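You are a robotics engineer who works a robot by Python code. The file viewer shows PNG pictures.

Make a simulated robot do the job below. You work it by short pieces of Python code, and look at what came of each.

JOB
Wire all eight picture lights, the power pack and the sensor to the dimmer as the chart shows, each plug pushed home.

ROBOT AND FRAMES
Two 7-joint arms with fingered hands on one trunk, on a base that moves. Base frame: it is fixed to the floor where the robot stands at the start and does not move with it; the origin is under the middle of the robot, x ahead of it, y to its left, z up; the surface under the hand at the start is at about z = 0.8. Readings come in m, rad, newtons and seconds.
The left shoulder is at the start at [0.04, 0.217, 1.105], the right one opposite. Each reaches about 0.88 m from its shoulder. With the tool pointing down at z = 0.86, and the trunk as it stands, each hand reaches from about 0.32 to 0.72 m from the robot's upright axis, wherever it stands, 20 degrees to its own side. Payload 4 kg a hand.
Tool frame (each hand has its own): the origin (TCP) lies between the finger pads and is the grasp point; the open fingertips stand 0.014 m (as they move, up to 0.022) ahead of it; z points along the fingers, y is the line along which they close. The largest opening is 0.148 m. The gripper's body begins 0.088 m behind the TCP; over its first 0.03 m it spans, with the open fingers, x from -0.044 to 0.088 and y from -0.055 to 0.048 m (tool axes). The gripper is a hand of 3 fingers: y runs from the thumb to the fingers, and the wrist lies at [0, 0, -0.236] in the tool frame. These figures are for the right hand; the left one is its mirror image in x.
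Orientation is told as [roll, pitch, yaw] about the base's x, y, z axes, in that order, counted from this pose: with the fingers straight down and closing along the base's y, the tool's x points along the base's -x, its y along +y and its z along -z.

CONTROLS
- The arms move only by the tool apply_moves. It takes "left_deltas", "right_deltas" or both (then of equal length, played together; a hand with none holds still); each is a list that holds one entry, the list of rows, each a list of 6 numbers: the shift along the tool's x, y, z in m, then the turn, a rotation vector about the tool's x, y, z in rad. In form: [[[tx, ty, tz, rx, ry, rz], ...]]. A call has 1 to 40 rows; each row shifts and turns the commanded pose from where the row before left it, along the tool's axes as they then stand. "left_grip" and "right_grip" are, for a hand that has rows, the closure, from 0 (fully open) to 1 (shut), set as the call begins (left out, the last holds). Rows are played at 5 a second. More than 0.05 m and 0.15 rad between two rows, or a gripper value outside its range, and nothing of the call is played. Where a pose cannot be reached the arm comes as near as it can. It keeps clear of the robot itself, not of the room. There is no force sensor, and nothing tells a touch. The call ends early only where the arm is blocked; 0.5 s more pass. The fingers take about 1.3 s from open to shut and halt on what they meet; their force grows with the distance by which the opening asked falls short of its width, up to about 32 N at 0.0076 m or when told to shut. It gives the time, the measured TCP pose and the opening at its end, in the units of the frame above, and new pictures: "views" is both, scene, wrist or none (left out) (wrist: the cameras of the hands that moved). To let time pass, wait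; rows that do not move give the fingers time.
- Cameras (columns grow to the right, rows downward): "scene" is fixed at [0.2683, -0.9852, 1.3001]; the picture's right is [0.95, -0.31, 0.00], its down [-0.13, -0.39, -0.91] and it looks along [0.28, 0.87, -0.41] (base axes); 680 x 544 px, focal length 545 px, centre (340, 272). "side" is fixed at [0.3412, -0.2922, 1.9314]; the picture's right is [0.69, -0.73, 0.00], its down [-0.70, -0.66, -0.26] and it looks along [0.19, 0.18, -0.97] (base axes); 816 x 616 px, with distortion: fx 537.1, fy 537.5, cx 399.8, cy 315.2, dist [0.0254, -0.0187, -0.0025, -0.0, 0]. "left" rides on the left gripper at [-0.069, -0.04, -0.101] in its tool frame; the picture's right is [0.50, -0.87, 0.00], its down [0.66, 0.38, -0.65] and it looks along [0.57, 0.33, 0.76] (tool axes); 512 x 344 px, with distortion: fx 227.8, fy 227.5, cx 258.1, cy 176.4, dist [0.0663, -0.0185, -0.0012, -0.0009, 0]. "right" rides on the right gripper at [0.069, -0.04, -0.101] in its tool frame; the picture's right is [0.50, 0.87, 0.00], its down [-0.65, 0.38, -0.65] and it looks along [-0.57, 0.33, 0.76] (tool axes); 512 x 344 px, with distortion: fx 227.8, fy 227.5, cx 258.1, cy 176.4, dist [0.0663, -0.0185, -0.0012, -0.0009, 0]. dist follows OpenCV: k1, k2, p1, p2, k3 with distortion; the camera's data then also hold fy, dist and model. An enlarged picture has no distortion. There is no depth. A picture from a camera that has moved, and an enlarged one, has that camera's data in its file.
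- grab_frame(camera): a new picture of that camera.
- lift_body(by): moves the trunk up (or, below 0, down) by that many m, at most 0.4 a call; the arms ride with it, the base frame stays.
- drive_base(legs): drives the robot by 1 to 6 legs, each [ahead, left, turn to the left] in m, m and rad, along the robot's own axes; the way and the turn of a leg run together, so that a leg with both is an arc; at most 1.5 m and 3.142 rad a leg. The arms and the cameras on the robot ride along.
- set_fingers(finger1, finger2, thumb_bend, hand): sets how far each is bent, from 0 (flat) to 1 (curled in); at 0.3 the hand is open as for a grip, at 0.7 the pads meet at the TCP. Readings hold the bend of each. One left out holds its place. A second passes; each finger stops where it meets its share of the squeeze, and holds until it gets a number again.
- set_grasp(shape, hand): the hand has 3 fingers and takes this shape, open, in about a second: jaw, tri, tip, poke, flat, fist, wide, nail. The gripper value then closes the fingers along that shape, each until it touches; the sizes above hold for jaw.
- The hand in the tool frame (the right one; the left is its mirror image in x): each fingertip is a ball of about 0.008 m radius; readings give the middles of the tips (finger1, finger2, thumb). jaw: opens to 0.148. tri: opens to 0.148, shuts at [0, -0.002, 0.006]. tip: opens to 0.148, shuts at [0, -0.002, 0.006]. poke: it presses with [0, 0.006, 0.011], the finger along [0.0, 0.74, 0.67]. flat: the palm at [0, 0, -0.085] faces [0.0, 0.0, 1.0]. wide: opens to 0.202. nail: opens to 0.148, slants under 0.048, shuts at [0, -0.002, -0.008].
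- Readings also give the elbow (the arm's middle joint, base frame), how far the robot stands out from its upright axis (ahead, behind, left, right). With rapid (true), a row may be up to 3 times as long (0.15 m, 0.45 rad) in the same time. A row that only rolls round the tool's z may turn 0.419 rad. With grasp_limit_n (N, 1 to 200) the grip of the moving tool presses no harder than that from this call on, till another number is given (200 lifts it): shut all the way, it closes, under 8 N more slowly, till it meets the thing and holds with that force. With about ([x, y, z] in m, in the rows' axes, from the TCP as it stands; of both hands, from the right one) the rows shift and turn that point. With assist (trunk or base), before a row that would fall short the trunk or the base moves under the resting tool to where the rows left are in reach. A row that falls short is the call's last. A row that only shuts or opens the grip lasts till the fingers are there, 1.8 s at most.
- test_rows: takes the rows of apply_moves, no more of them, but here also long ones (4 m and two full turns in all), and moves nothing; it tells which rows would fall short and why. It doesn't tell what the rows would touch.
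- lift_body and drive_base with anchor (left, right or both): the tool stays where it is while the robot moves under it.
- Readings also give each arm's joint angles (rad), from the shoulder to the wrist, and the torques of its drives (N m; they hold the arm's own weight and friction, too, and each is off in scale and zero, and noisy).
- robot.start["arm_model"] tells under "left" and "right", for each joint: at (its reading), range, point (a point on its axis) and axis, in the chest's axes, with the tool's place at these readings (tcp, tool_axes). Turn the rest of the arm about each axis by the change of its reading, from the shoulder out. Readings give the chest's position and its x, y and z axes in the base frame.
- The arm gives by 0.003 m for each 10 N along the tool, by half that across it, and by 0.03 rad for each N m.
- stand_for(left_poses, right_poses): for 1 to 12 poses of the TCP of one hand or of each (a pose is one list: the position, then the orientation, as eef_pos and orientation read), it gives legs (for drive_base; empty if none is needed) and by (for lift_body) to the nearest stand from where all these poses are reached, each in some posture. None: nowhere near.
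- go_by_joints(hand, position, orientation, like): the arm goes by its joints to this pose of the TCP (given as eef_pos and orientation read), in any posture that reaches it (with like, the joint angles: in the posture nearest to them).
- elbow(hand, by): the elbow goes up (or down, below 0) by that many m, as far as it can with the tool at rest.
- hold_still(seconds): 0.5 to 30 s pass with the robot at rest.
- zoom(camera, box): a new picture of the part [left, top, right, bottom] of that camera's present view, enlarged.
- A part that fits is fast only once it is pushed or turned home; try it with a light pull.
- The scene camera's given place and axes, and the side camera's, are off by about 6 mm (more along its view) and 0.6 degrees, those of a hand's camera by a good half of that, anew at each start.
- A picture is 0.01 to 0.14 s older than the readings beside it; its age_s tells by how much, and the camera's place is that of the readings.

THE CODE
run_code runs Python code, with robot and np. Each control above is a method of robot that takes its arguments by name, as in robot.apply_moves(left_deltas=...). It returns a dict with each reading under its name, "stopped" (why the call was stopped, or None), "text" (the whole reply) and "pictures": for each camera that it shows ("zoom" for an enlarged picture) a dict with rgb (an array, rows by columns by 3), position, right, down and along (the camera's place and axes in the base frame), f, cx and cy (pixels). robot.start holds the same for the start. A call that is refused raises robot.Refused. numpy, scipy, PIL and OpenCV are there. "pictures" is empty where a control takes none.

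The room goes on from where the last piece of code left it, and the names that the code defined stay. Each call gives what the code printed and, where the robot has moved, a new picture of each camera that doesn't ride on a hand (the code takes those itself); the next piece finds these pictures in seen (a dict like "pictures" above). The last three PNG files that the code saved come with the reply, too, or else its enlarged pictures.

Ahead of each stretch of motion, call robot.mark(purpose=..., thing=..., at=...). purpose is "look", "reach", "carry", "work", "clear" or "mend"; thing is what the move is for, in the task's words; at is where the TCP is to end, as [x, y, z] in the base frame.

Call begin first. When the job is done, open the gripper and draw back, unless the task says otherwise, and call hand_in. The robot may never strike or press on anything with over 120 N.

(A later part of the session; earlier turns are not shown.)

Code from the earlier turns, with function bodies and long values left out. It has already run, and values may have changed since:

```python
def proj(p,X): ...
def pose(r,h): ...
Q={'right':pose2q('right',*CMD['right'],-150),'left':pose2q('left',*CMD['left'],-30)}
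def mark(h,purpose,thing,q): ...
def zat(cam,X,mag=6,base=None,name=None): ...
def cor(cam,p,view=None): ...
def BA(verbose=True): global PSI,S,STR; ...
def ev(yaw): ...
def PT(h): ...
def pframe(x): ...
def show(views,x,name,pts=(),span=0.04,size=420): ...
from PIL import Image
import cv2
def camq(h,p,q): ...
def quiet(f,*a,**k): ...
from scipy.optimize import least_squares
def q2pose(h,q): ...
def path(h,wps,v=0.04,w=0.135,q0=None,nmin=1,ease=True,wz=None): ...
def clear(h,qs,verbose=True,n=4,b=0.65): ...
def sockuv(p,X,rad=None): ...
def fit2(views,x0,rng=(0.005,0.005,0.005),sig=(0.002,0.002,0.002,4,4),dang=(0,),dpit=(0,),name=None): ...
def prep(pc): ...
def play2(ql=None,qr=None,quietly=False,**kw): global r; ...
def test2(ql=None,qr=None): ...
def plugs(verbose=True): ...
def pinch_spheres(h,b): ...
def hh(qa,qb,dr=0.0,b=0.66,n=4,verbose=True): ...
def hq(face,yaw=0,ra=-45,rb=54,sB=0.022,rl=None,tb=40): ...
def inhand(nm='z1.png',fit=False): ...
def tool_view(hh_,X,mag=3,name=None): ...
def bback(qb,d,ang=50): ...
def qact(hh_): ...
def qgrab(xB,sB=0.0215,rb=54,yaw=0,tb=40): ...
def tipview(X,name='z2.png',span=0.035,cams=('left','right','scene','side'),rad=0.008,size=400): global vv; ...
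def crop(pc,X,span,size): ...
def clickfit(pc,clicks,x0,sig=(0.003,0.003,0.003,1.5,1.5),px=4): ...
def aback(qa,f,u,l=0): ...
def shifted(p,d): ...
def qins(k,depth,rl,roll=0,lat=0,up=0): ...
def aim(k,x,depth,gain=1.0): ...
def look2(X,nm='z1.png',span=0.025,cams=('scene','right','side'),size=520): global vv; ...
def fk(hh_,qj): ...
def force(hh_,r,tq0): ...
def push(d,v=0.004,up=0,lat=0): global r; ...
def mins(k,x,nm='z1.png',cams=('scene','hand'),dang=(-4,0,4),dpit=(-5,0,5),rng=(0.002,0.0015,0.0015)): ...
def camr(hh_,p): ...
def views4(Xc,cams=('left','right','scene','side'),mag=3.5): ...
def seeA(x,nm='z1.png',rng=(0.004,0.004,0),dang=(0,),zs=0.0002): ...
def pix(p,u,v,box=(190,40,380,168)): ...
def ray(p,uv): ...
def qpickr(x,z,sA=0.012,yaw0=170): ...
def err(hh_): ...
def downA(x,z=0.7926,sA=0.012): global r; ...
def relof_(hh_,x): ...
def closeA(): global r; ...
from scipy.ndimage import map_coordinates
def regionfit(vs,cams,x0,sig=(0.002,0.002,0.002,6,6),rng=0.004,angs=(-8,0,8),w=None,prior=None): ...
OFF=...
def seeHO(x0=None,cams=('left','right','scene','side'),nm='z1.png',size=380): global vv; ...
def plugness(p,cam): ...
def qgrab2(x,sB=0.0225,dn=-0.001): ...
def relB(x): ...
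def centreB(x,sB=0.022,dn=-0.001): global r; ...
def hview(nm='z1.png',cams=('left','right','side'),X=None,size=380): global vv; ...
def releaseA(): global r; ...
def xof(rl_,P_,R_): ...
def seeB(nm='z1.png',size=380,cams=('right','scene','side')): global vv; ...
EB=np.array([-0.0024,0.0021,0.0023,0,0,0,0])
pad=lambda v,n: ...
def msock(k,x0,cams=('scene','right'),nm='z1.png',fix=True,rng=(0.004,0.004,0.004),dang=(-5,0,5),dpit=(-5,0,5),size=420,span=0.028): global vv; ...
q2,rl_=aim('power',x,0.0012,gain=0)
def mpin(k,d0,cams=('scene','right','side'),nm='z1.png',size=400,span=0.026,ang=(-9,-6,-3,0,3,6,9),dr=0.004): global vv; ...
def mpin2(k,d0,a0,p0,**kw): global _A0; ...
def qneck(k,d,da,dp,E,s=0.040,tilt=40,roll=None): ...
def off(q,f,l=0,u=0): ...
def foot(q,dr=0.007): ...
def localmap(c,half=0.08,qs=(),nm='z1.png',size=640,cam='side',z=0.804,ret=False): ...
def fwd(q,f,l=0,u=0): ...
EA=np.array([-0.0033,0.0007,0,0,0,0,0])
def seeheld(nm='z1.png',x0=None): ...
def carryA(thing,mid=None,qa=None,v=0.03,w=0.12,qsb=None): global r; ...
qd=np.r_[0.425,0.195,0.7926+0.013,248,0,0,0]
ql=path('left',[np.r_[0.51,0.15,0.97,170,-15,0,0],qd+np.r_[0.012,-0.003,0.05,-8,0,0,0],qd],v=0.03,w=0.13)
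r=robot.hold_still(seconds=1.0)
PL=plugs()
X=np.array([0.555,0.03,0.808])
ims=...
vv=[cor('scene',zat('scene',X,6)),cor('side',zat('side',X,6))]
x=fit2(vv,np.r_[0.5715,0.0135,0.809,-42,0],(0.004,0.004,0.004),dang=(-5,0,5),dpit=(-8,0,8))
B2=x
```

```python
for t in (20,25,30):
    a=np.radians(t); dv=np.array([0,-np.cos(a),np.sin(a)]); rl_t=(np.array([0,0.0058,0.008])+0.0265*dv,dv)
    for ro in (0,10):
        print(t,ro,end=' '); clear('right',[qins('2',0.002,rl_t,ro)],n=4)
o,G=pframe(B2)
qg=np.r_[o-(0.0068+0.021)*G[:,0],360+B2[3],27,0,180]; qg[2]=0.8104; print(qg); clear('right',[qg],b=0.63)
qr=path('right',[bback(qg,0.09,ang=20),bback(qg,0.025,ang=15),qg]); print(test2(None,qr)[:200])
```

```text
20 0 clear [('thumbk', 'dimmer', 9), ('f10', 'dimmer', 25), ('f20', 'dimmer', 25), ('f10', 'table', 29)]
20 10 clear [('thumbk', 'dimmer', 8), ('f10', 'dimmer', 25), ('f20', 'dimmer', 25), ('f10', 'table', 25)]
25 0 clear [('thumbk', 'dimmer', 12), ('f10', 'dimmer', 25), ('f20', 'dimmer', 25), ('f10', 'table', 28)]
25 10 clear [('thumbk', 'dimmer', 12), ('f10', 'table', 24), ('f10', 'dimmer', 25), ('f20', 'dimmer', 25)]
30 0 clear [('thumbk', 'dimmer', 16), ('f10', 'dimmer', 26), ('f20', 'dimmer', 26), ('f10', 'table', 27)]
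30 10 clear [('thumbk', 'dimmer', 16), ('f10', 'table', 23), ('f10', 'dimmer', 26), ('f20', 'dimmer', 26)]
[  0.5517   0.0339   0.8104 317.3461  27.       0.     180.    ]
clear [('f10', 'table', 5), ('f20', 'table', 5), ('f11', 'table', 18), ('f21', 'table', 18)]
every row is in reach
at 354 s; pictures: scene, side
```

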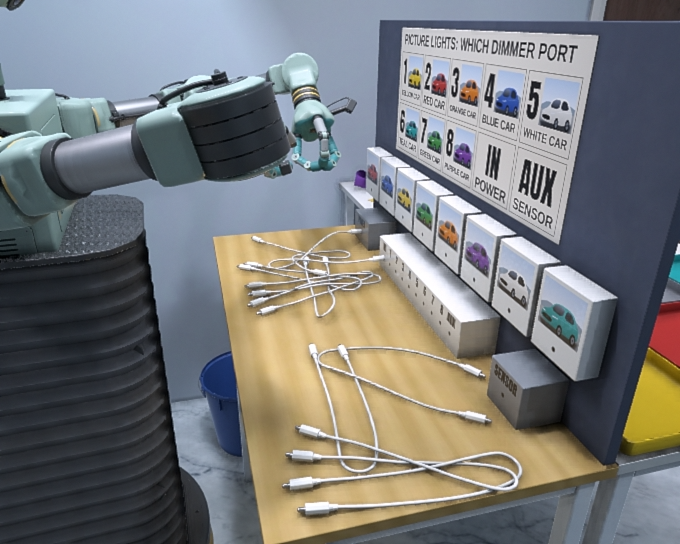

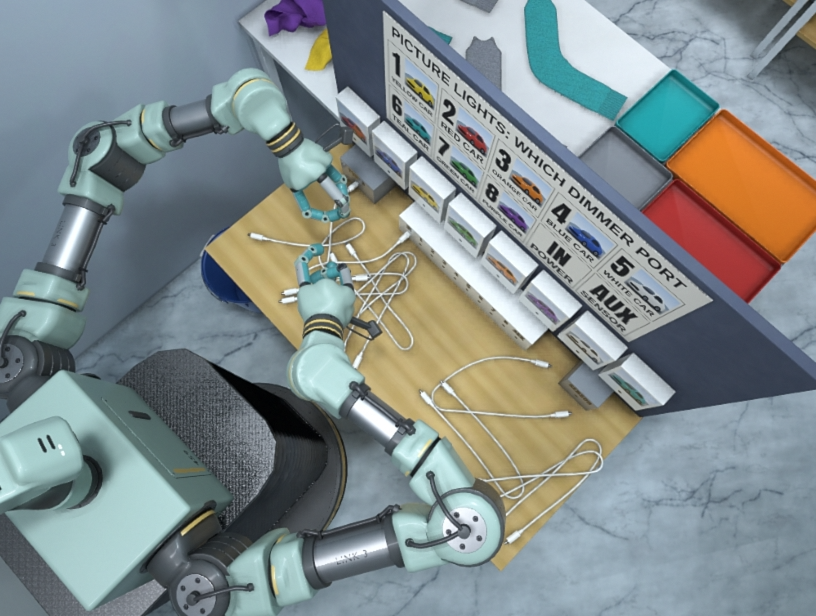

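```python
B1=PL[0].copy()
qg[4]=25; EBt=np.array([-0.002,0.0005,0.0025,0,0,0,0])
qr=path('right',[bback(qg,0.10,ang=15)+np.r_[0,0,0,10,3,10,0],bback(qg,0.026,ang=10)-EBt],v=0.03,w=0.12); qr=np.vstack([[Q['right']]*3,qr])
ql=path('left',[np.r_[0.55,0.22,1.04,140,-22,0,0],qpickr(B1,0.90,0.011)-EA],v=0.04,w=0.13); n=max(len(ql),len(qr))
print(len(ql),len(qr),hh(pad(ql,n),pad(qr,n),dr=0.007,b=0.62),test2(ql,qr)[:200])
mark('right','mend','fallen plug for dimmer port 2',qg)
r=play2(ql,qr,left_grip=0.81,quietly=True)
X=B2[:3]-0.02*ev(B2[3])
vv=[camr('right',zat('right',X,2.5)),cor('scene',zat('scene',X,6))]
xr=fit2(vv[:1],B2+[0.003,0,0,0,0],(0.004,0.004,0),(0.003,0.003,0.0005,1,1)); print(xr-B2,err('right'))
show(vv[:1],xr,'z1.png',span=0.06,size=700)
```

```text
[]
18 15 0.03 every row is in reach
plug [0.5741 0.0151 0.8104] yaw -42.6 pitch 0.4 sd [0.4 0.4 0.5 0.8 0.9] n [(79, 0.14)]
[0.002  0.0001 0.     0.0908 0.0241] [ 0.0003 -0.0016  0.0011  0.      0.      0.      0.    ]
at 358 s; pictures: scene, side, z1.png
```

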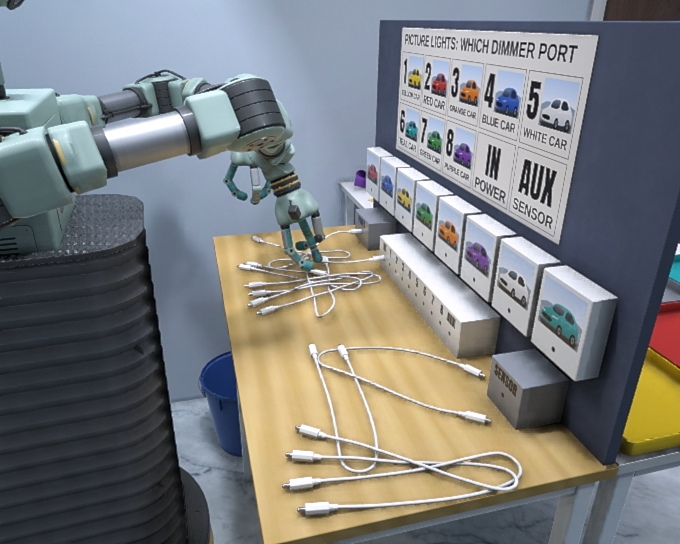

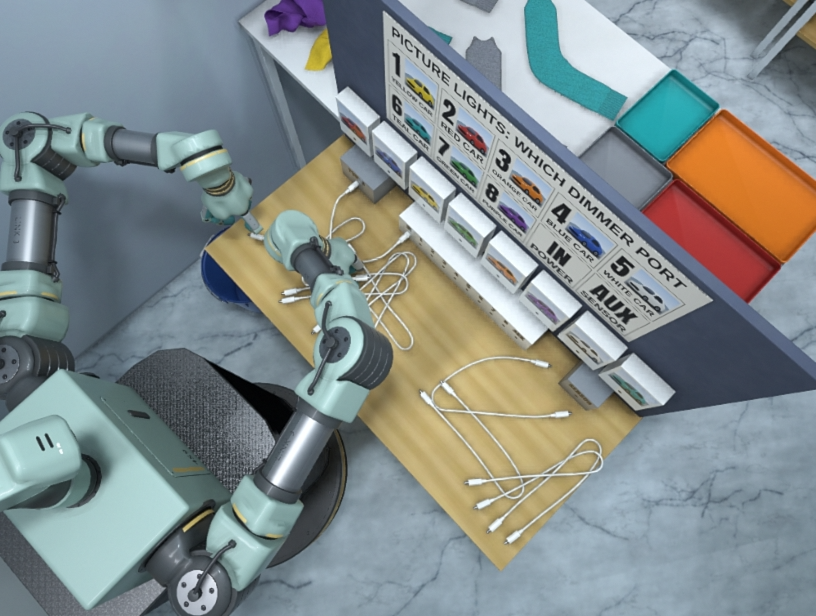

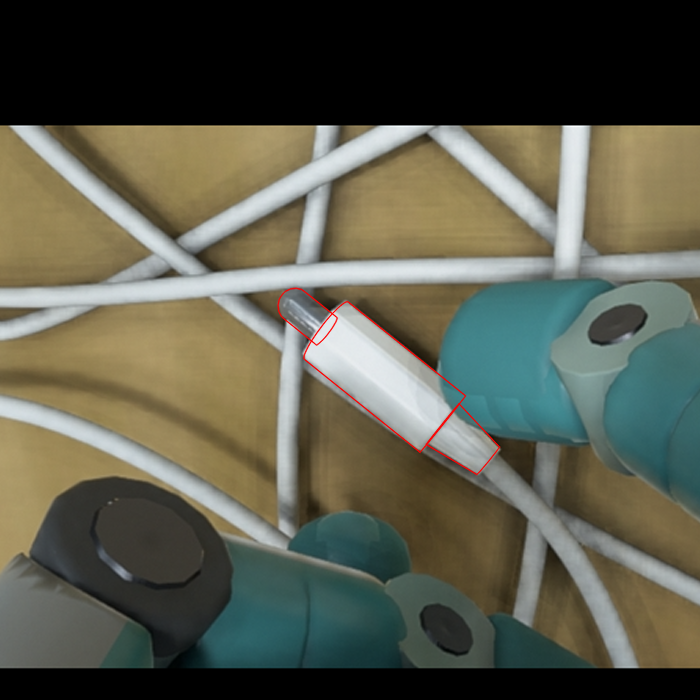

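```python
o,G=pframe(xr); e=0.5*(err('right')+np.array([0.0003,0,0,0,0,0,0]))
qg=np.r_[o-(0.0068+0.022)*G[:,0],360+xr[3],25,0,180]-e; qg[2]=0.8089
tq0=np.array(r['right_joint torques'])
qs=path('right',[qg],v=0.01); r=play2(None,np.vstack([qs,qs[-1:]]),grasp_limit_n=16); print(force('right',r,tq0),r['right_fingertips'][:2])
vv=[camr('right',zat('right',X,3)),cor('scene',zat('scene',X,6))]
xr=fit2(vv[:1],xr,(0.003,0.003,0),(0.003,0.003,0.0005,2,2)); show([vv[0],shifted(vv[1],[0.002,0,0])],xr,'z1.png',span=0.04,size=520)
a=relof_('right',xr); print((a[0]-0.0288*a[1]-PT('right')).round(4))
```

```text
right t 359.2 rows 4 err [-0.2 -1.4  2.8] [-1.  4. -3.] q [ 1.74 -0.13 -2.08  1.34 -2.12  1.62  1.74] [0.63, 0.62, 1.0]
[ 1.6  0.  -5. ] [[0.0189, 0.0103, 0.0062], [-0.0196, 0.0108, 0.0063]]
plug [0.5734 0.0145 0.8104] yaw -42.7 pitch 0.3 sd [0.4 0.4 0.5 1.2 1.7] n [(96, 0.11)]
[0.0001 0.0007 0.001 ]
at 360 s; pictures: scene, side, z1.png
```

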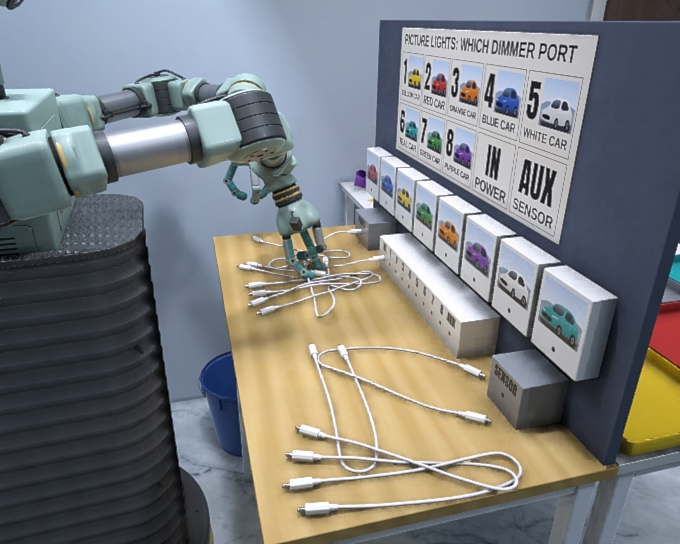

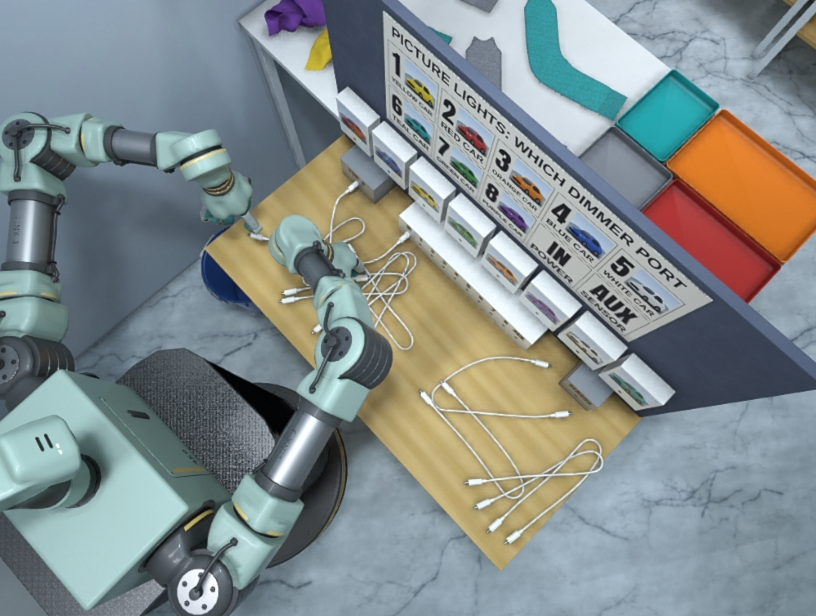

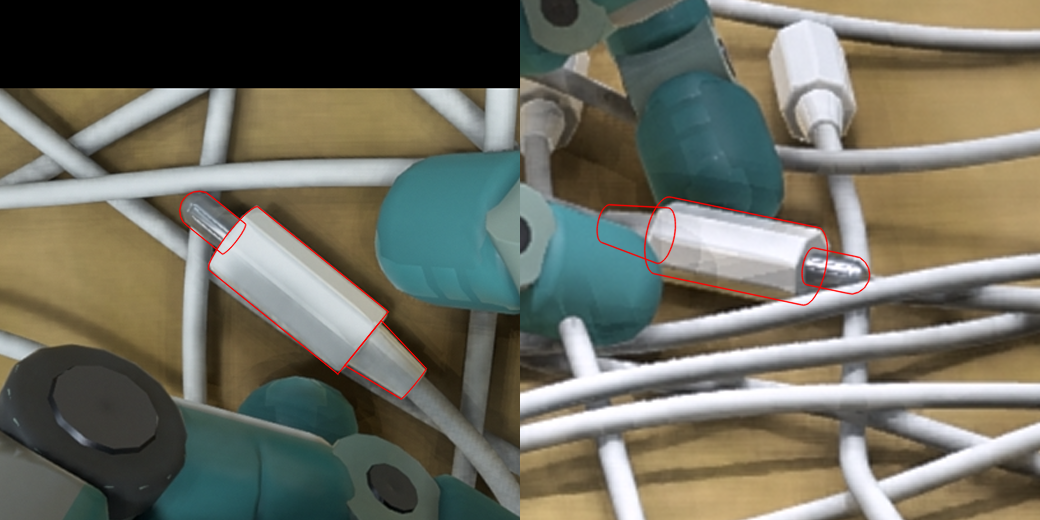

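```python
r=robot.set_fingers(finger1=0.70,finger2=0.70,hand='right'); print(r['right_bend'],r['right_fingertips'][:2],force('right',r,tq0))
vv=[camr('right',zat('right',X,3)),cor('scene',zat('scene',X,6))]
Image.fromarray(np.hstack([crop(p,X,0.04,520)['rgb'] for p in vv])).save('z1.png')
```

```text
[0.67, 0.65, 1.0] [[0.0097, 0.0046, 0.0072], [-0.0132, 0.0069, 0.0095]] [ 2.1 -1.5 -4.4]
at 361 s; pictures: scene, side, z1.png
```

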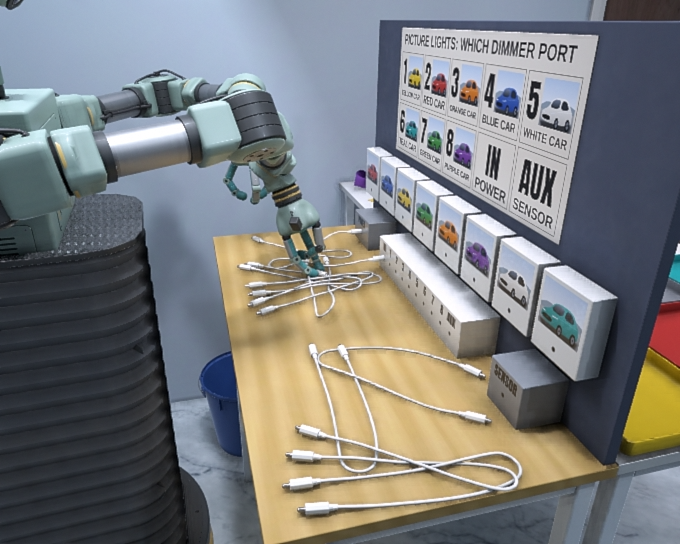

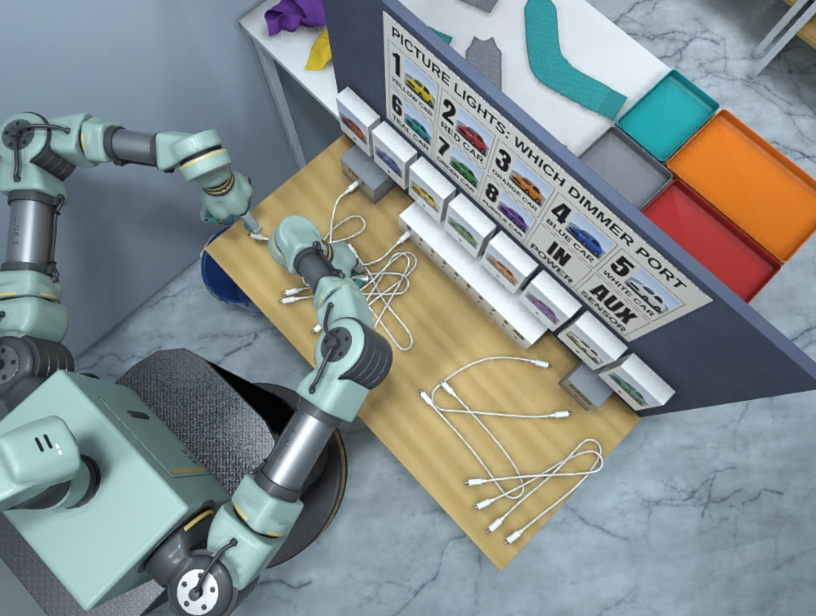

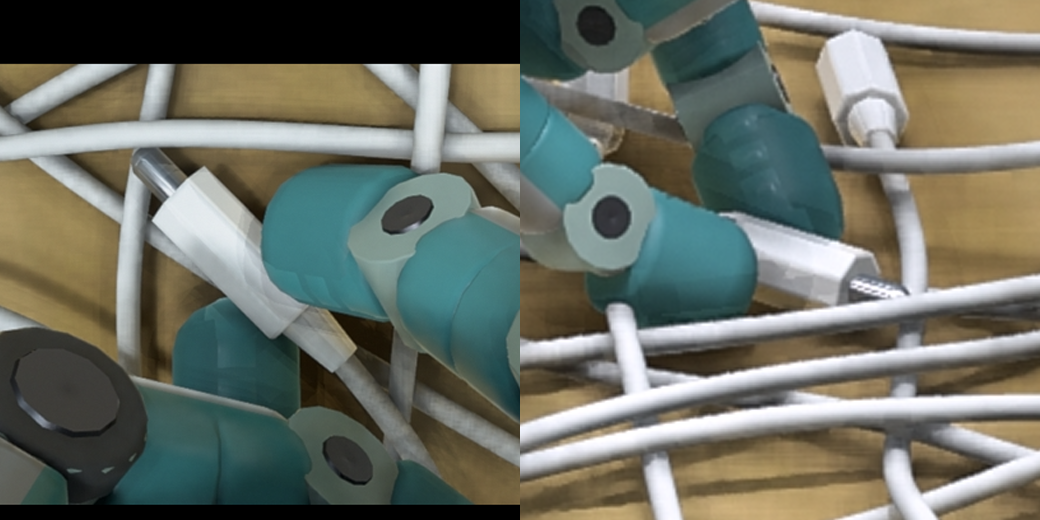

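```python
q=Q['right'].copy(); d_=ev(q[3])
mark('right','carry','plug to dimmer port 2',np.r_[S['2']-0.03*ev(PSI),357,25,5,180])
qs=path('right',[q+np.r_[-0.004*d_[:2],0.005,0,0,0,0],q+np.r_[0.0,-0.004,0.04,8,0,0,0]],v=0.012); r=play2(None,qs,quietly=True); print(r['right_fingertips'][:2])
def tiltrel(t,s=0.0265):
    a=np.radians(t); dv=np.array([0,-np.cos(a),np.sin(a)]); return (np.array([-0.002,0.0058,0.008])+s*dv,dv)
def seeB2(rl0,nm='z1.png',size=400,cams=('right','scene')):
    global vv
    x0=xof(rl0,*pose(r,'right')); vv=[shifted(p,OFF[c]*0.7) for p,c in zip(views4(x0[:3]-0.018*pframe(x0)[1][:,0],cams),cams)]
    x=quiet(fit2,vv,x0,(0.003,0.003,0.003),(0.002,0.002,0.002,6,6),(-6,0,6),(-8,0,8)); show(vv,x,nm,span=0.032,size=size)
    a=relof_('right',x); print('in pinch',(a[0]*1000).round(1),a[1].round(3),'tilt',round(np.degrees(np.arctan2(a[1][2],-a[1][1])),1),'axis at tips',((a[0]-0.027*a[1])*1000).round(1)); return a
rl=seeB2(tiltrel(25,0.028))
```

```text
[[0.0088, 0.0051, 0.0073], [-0.0156, 0.0071, 0.0101]]
in pinch [ -5.4 -19.2  14.4] [-0.095 -0.953  0.287] tilt 16.8 axis at tips [-2.9  6.5  6.7]
at 363 s; pictures: scene, side, z1.png
```

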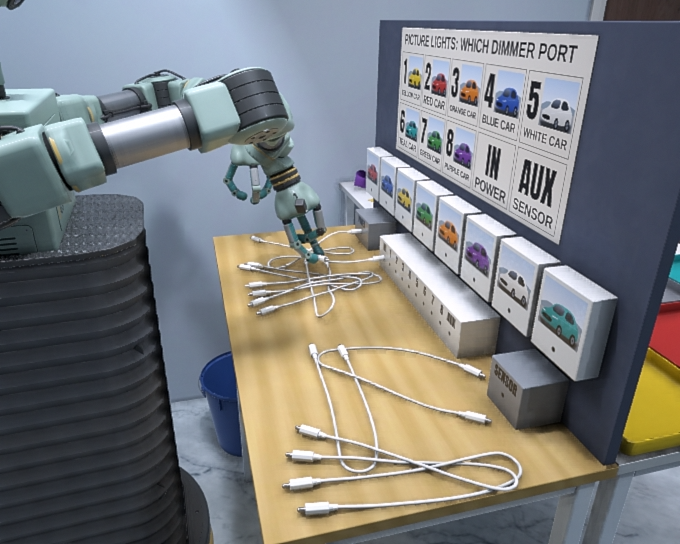

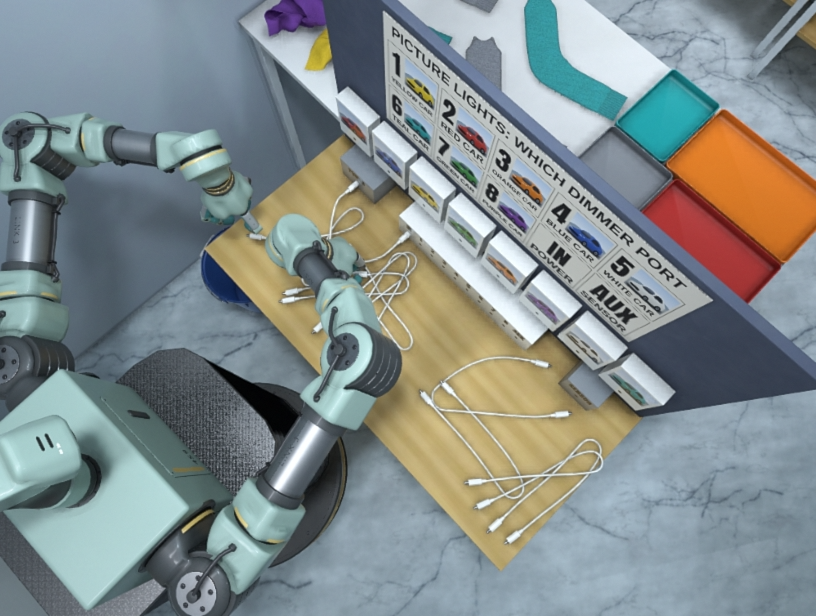

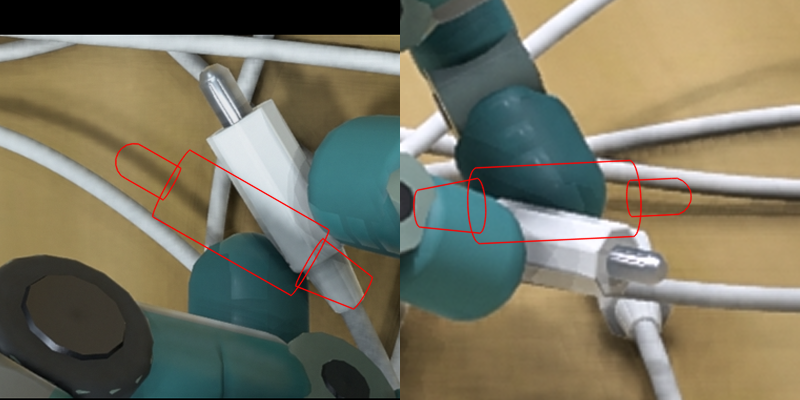

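```python
x0=xof(tiltrel(25,0.028),*pose(r,'right')); c=x0[:3]-0.028*pframe(x0)[1][:,0]
def rs(v):
    x=np.r_[v[:3],v[3],v[4]]; o,G=pframe(x); out=[]
    for p,cl in zip([crop(p_,rlx[:3]-0.012*pframe(rlx)[1][:,0],0.032,400) for p_ in vv],([(0,(217,80)),(-0.0323,(322,258))],[(0,(652-400,266)),(-0.0068,(615-400,262))])):
        out+=[(proj(p,o+s*G[:,0])-np.array(uv))/3 for s,uv in cl]
    return np.r_[np.concatenate(out),(o-0.027*G[:,0]-c)/0.002]
rlx=xof(rl,*pose(r,'right'))
x=least_squares(rs,x0,x_scale=[1e-3]*3+[2,2]).x; print(x,x0)
x=fit2(vv,x,(0.002,0.002,0.002),(0.002,0.002,0.002,6,6),(-4,0,4),(-4,0,4)); show(vv,x,'z1.png',span=0.032,size=400)
rl=relof_('right',x); print(rl,rl[0]-0.027*rl[1])
```

```text
[  0.5695   0.0091   0.8471 -52.0264   4.2483] [  0.5786   0.0161   0.8499 -34.824    0.1909]
plug [0.568  0.0082 0.846 ] yaw -52.5 pitch 8.9 sd [0.5 0.7 1.1 1.9 3.1] n [(64, 0.09), (20, 0.46)]
(array([ 0.0105, -0.0141,  0.0216]), array([ 0.2994, -0.7894,  0.5359])) [0.0025 0.0072 0.0072]
at 363 s; pictures: z1.png
```

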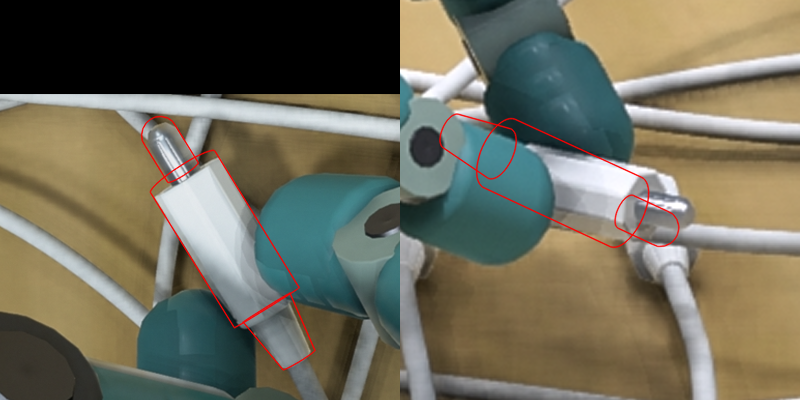

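```python
dv=np.array([0.28,-0.83,0.48]); dv/=np.linalg.norm(dv); rl=(np.array([-0.002,0.006,0.008])+0.027*dv,dv)
q=Q['right'].copy()
qpre=qins('2',-0.016,rl,5)-EB
qs=path('right',[np.r_[0.585,-0.06,0.852,q[3]-3,27,0,180],np.r_[0.605,-0.095,0.85,340,28,2,180],off(qpre,-0.02,-0.01,0.008),qpre],v=0.02,w=0.1)
print(qpre,len(qs)); clear('right',qs); clear('right',[qins('2',0.002,rl,5)]); print(test2(None,qs)[:200])
r=play2(None,qs[:9]); print(r['right_fingertips'][:2])
X=Q['right'][:3]+0.012*ev(Q['right'][3]); look2(X,span=0.035,size=420)
```

```text
[  0.6535  -0.0538   0.8292 373.3478  31.5054   5.     180.    ] 17
clear [('f10', 'table', 22), ('f20', 'table', 26), ('thumbk', 'dimmer', 28), ('f11', 'table', 32)]
clear [('thumbk', 'dimmer', 16), ('f10', 'dimmer', 19), ('f10', 'table', 24), ('f20', 'table', 28)]
every row is in reach
right t 365.7 rows 9 err [ 0.6 -2.1  2.2] [-1. -1.  2.] q [ 1.86  0.29 -2.12  1.66 -2.23  1.33  1.47] [0.67, 0.64, 1.0]
[[0.0083, 0.009, 0.0069], [-0.0154, 0.006, 0.0099]]
at 366 s; pictures: scene, side, z1.png
```

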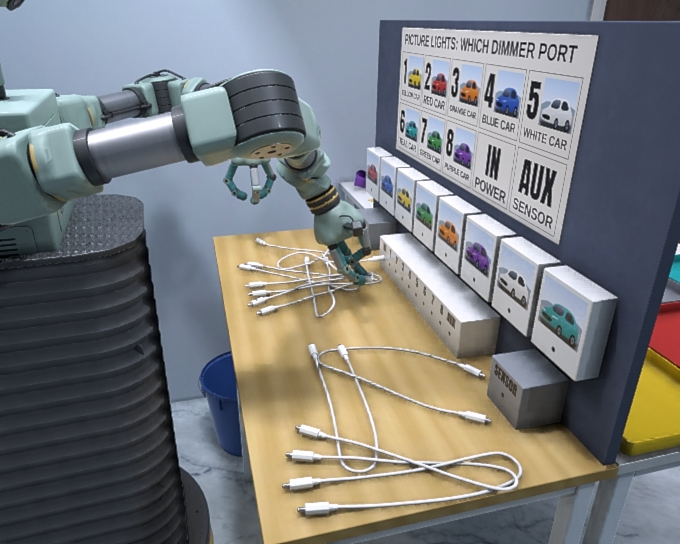

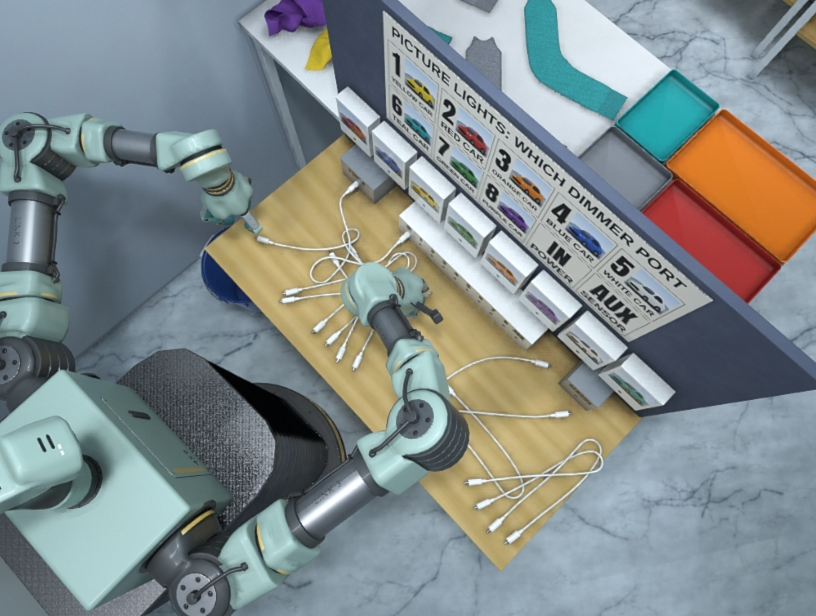

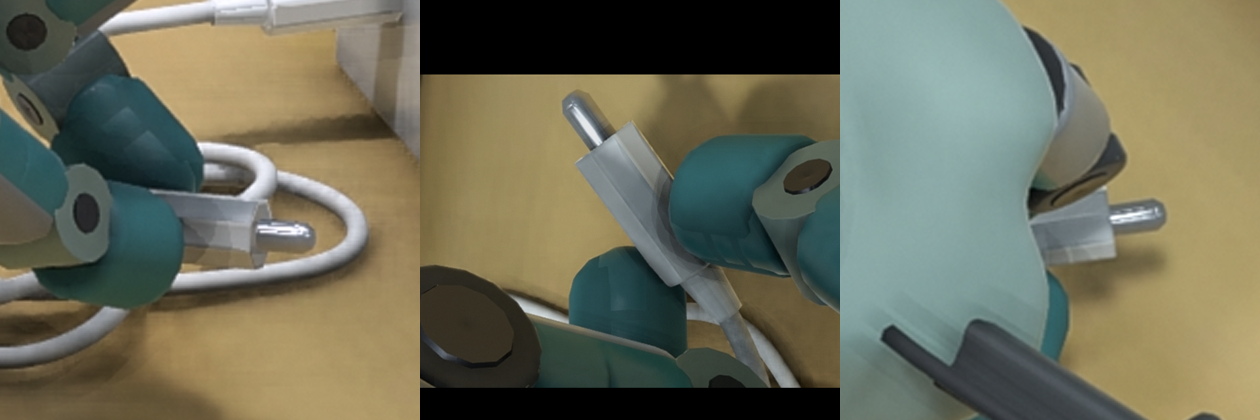

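```python
r=play2(None,np.vstack([qs[9:],qs[-1:]])); print(r['right_fingertips'][:2])
SH={}; x=msock('2',xof(rl,*q2pose('right',Q['right']+EB)),cams=('scene','right','side'),dang=(-8,-4,0,4),dpit=(-8,-4,0,4),rng=(0.005,0.005,0.005))
```

```text
right t 368.0 rows 9 err [ 0.4 -2.9  2.8] [1. 3. 2.] q [ 1.75  0.34 -2.08  1.51 -2.12  0.9   0.95] [0.68, 0.64, 1.0]
[[0.0083, 0.009, 0.0069], [-0.0154, 0.006, 0.0099]]
scene shift [ 0.2 -0.2 -0.2] ; side shift [8.7 1.8 2. ] ignored; ball (depth,left,up) [-15.7   1.7  -3.5] yaw err -0.0 pitch -4.7
at 368 s; pictures: scene, side, z1.png
```

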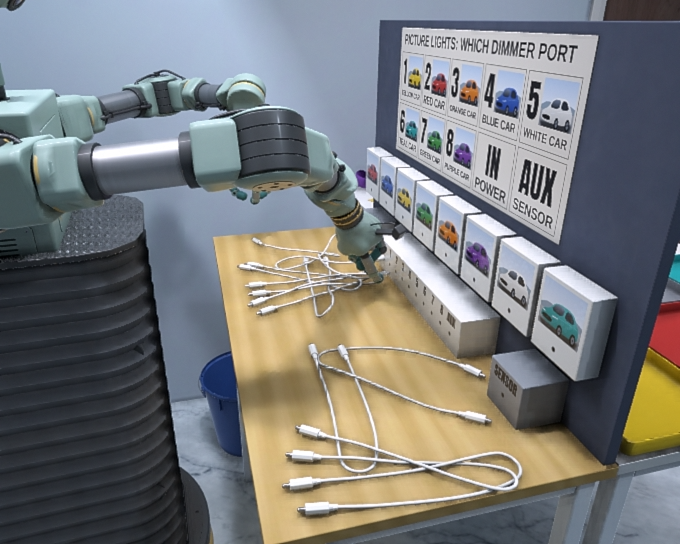

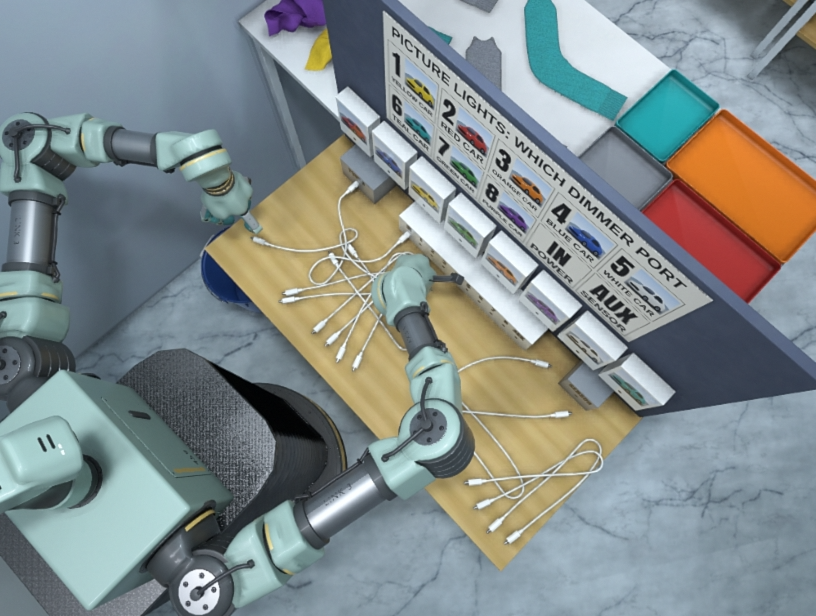

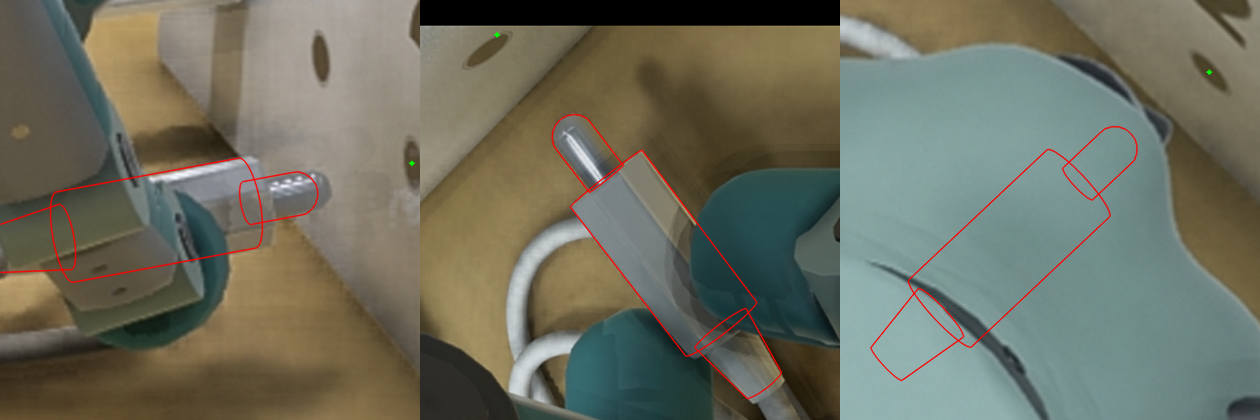

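```python
def msock(k,x0,cams=('scene','right'),nm='z1.png',fix=True,rng=(0.004,0.004,0.004),dang=(-5,0,5),dpit=(-5,0,5),size=420,span=0.03):
    global vv
    Xc=0.5*(x0[:3]-0.03*pframe(x0)[1][:,0]+S[k]); vv=[]
    for c in cams:
        p=camq(c,zat(c,Xc,2.9),Q[c]+EB) if c=='right' else cor(c,zat(c,Xc,6))
        if fix:
            uv=sockuv(p,S[k]); SH[c]=np.zeros(3)
            if uv is not None:
                d=(S[k]-p['position'])@p['along']; e=(proj(p,S[k])-uv)*d/p['f']; s=e[0]*p['right']+e[1]*p['down']
                ok=np.linalg.norm(s)<(0.007 if c=='right' else 0.0015); print(c,'shift',np.round(s*1000,1),'' if ok else 'ignored',end='; ')
                if ok: SH[c]=s
            else: print(c,'no socket',end='; ')
        vv.append(shifted(p,SH.get(c,np.zeros(3))))
    x=quiet(fit2,vv,x0,rng,(0.002,0.002,0.002,4,4),dang,dpit); xs=x.copy(); show(vv,x,nm,pts=[S[k]],span=span,size=size)
    print('ball (depth,left,up)',np.round(np.array([ev(PSI),ev(PSI+90),[0,0,1]])@(x[:3]-S[k])*1000,1),'yaw err',round(x[3]-PSI,1),'pitch',round(x[4],1))
    return x
x=msock('2',x,span=0.036)
```

```text
scene shift [ 0.1 -0.2 -0.3] ; right shift [8.8 2.3 1.6] ignored; ball (depth,left,up) [-15.8   1.6  -3.4] yaw err -0.7 pitch -5.5
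at 368 s; pictures: z1.png
```

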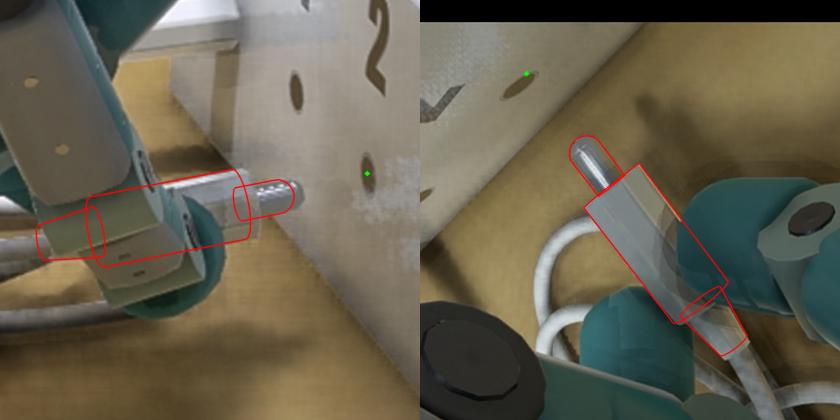

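```python
def sockuv(p,X,rng=0.005):
    g=cv2.GaussianBlur(p['rgb'].astype(np.float32).mean(2),(0,0),0.8); an=np.linspace(0,2*np.pi,20,endpoint=False); U=np.outer(np.cos(an),ev(PSI+90))+np.outer(np.sin(an),[0,0,1.])
    sc=p['f']/((X-p['position'])@p['along']); gs=np.arange(-rng,rng+1e-9,0.00015)*sc; du,dv=np.meshgrid(gs,gs)
    def ring(rad):
        uv=proj(p,X+rad*U); return map_coordinates(g,[uv[:,1,None,None]+dv,uv[:,0,None,None]+du],order=1,mode='nearest')
    D=np.log((0.6*ring(0.0040)+0.4*ring(0.0050)+5)/(0.6*ring(0.0028)+0.4*ring(0.0015)+5))
    s=np.percentile(D,30,axis=0)+0.5*D.mean(0); j,i=np.unravel_index(s.argmax(),s.shape)
    if s.max()<0.12: return None
    w=np.clip(s-0.85*s.max(),0,None); return proj(p,X)+np.array([(du*w).sum(),(dv*w).sum()])/w.sum()
x=msock('2',x,span=0.036)
```

```text
scene shift [ 0.1 -0.2 -0.2] ; right shift [ 0.7 -1.7 -1.5] ; ball (depth,left,up) [-15.4  -2.4  -1.3] yaw err -0.6 pitch -6.0
at 368 s; pictures: z1.png
```

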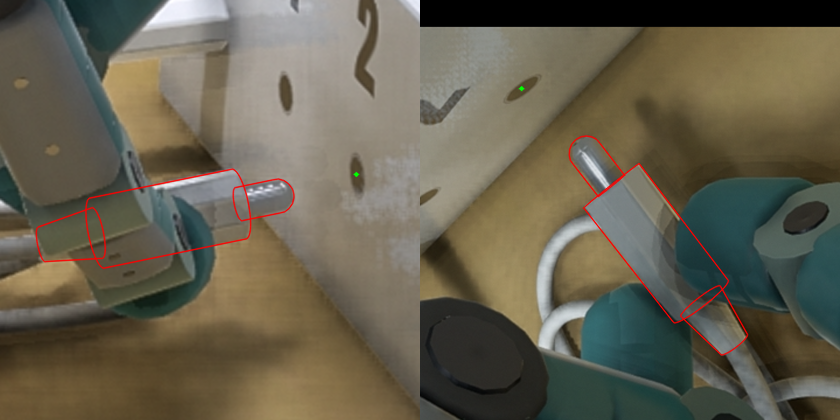

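```python
def nearS(k,x,cams=('scene','right'),d=-0.0055):
    global r,rl_
    q1,rl_=aim(k,x,d); clear('right',[aim(k,x,0.003)[0]+EB],n=2)
    qs=path('right',[q1],v=0.006,w=0.06); r=play2(None,np.vstack([qs,qs[-1:]]),quietly=True)
    return msock(k,xof(rl_,*q2pose('right',Q['right'])),cams=cams,fix=False,rng=(0.0025,0.0025,0.0025),dang=(-3,0,3),dpit=(-3,0,3))
mark('right','work','push plug home in dimmer port 2',aim('2',x,0.0068)[0])
x=nearS('2',x)
```

```text
clear [('thumbk', 'dimmer', 14), ('cam', 'lights', 17)]
ball (depth,left,up) [-5.5  0.1 -0.1] yaw err 0.6 pitch -0.6
at 369 s; pictures: scene, side, z1.png
```

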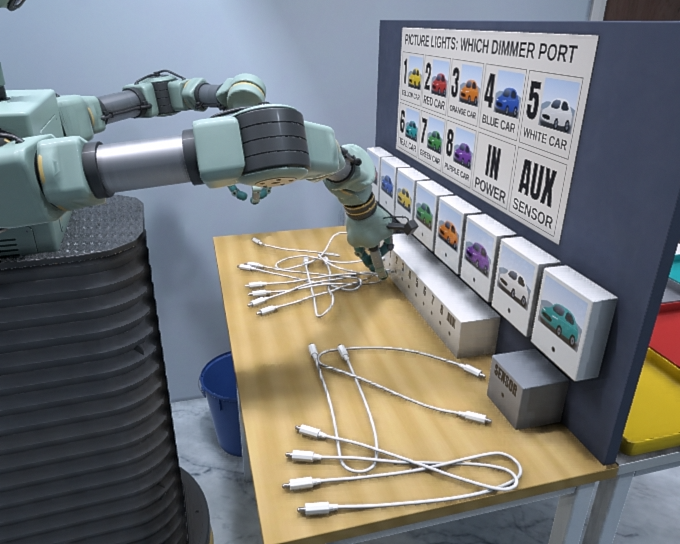

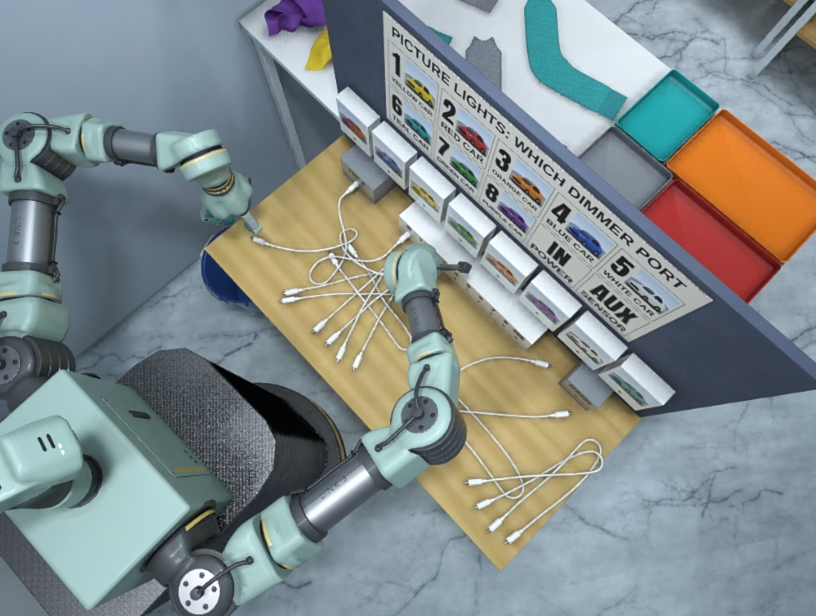

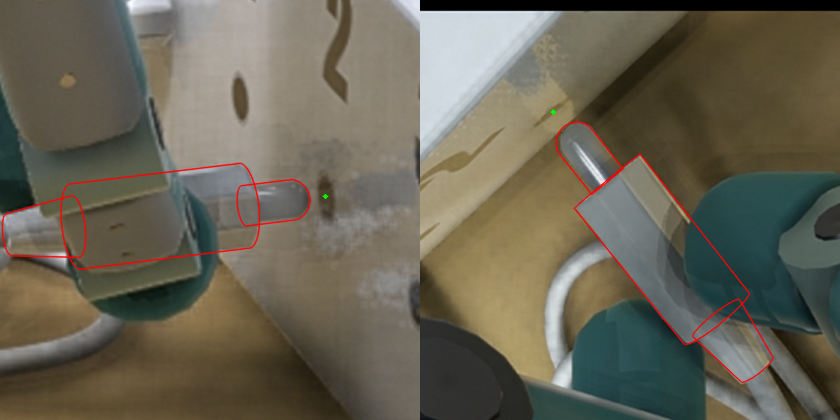

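```python
def feed(k,x,d=0.0062,lat=-0.003,up=0.0008):
    global r,tq0,rl_,qf0
    tq0=np.array(r['right_joint torques']); qf0,rl_=aim(k,x,0,gain=0)
    qs=[off(qf0,-0.003),off(qf0,-0.001),off(qf0,0.0012,0.3*lat,0.3*up),off(qf0,0.0036,0.65*lat,0.65*up),off(qf0,d,lat,up),off(qf0,d,lat,up)]
    r=play2(None,qs,quietly=True); print(r['right_fingertips'][:2],'F',force('right',r,tq0))
feed('2',x)
d,da,dp=mpin('2',0.002,cams=('scene','right'),ang=(-8,-4,0,4,8))
```

```text
[[0.0027, 0.0073, 0.0053], [-0.0109, 0.0072, 0.009]] F [ 0.5 -1.2 -0.4]
depth -0.5 mm (home 6.8) yaw err 2.3 pitch -3.8
at 371 s; pictures: scene, side, z1.png
```

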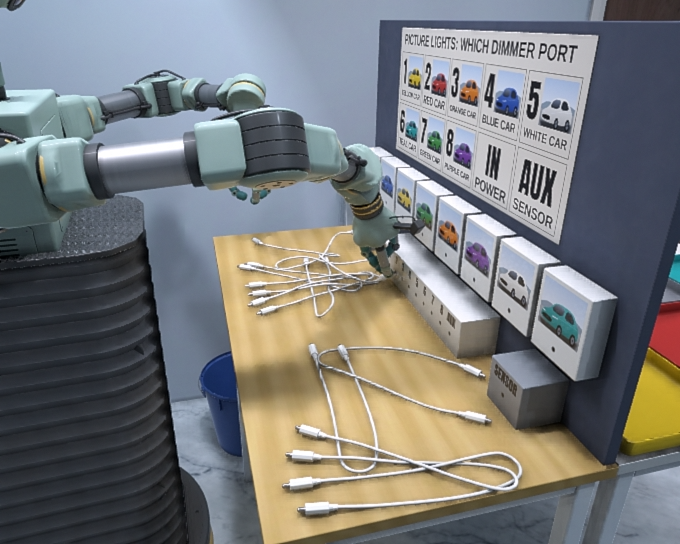

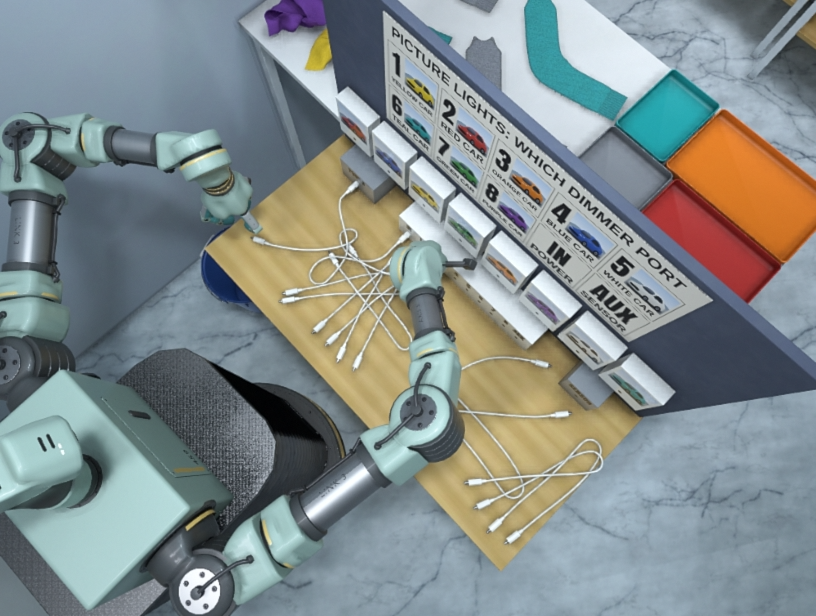

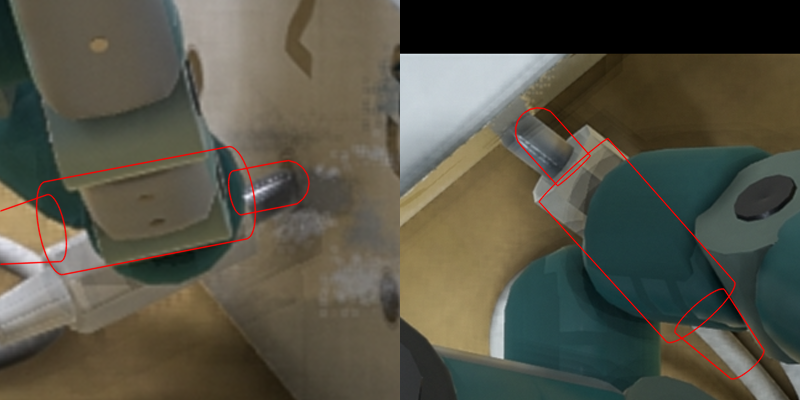

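```python
mark('right','mend','plug hanging in dimmer port 2',Q['right'])
r=robot.set_fingers(finger1=0.62,finger2=0.62,hand='right')
X=S['2']-0.022*ev(PSI)-[0,0,0.008]
look2(X,span=0.035,size=520,cams=('scene','right'))
```

```text
at 372 s; pictures: scene, side, z1.png
```

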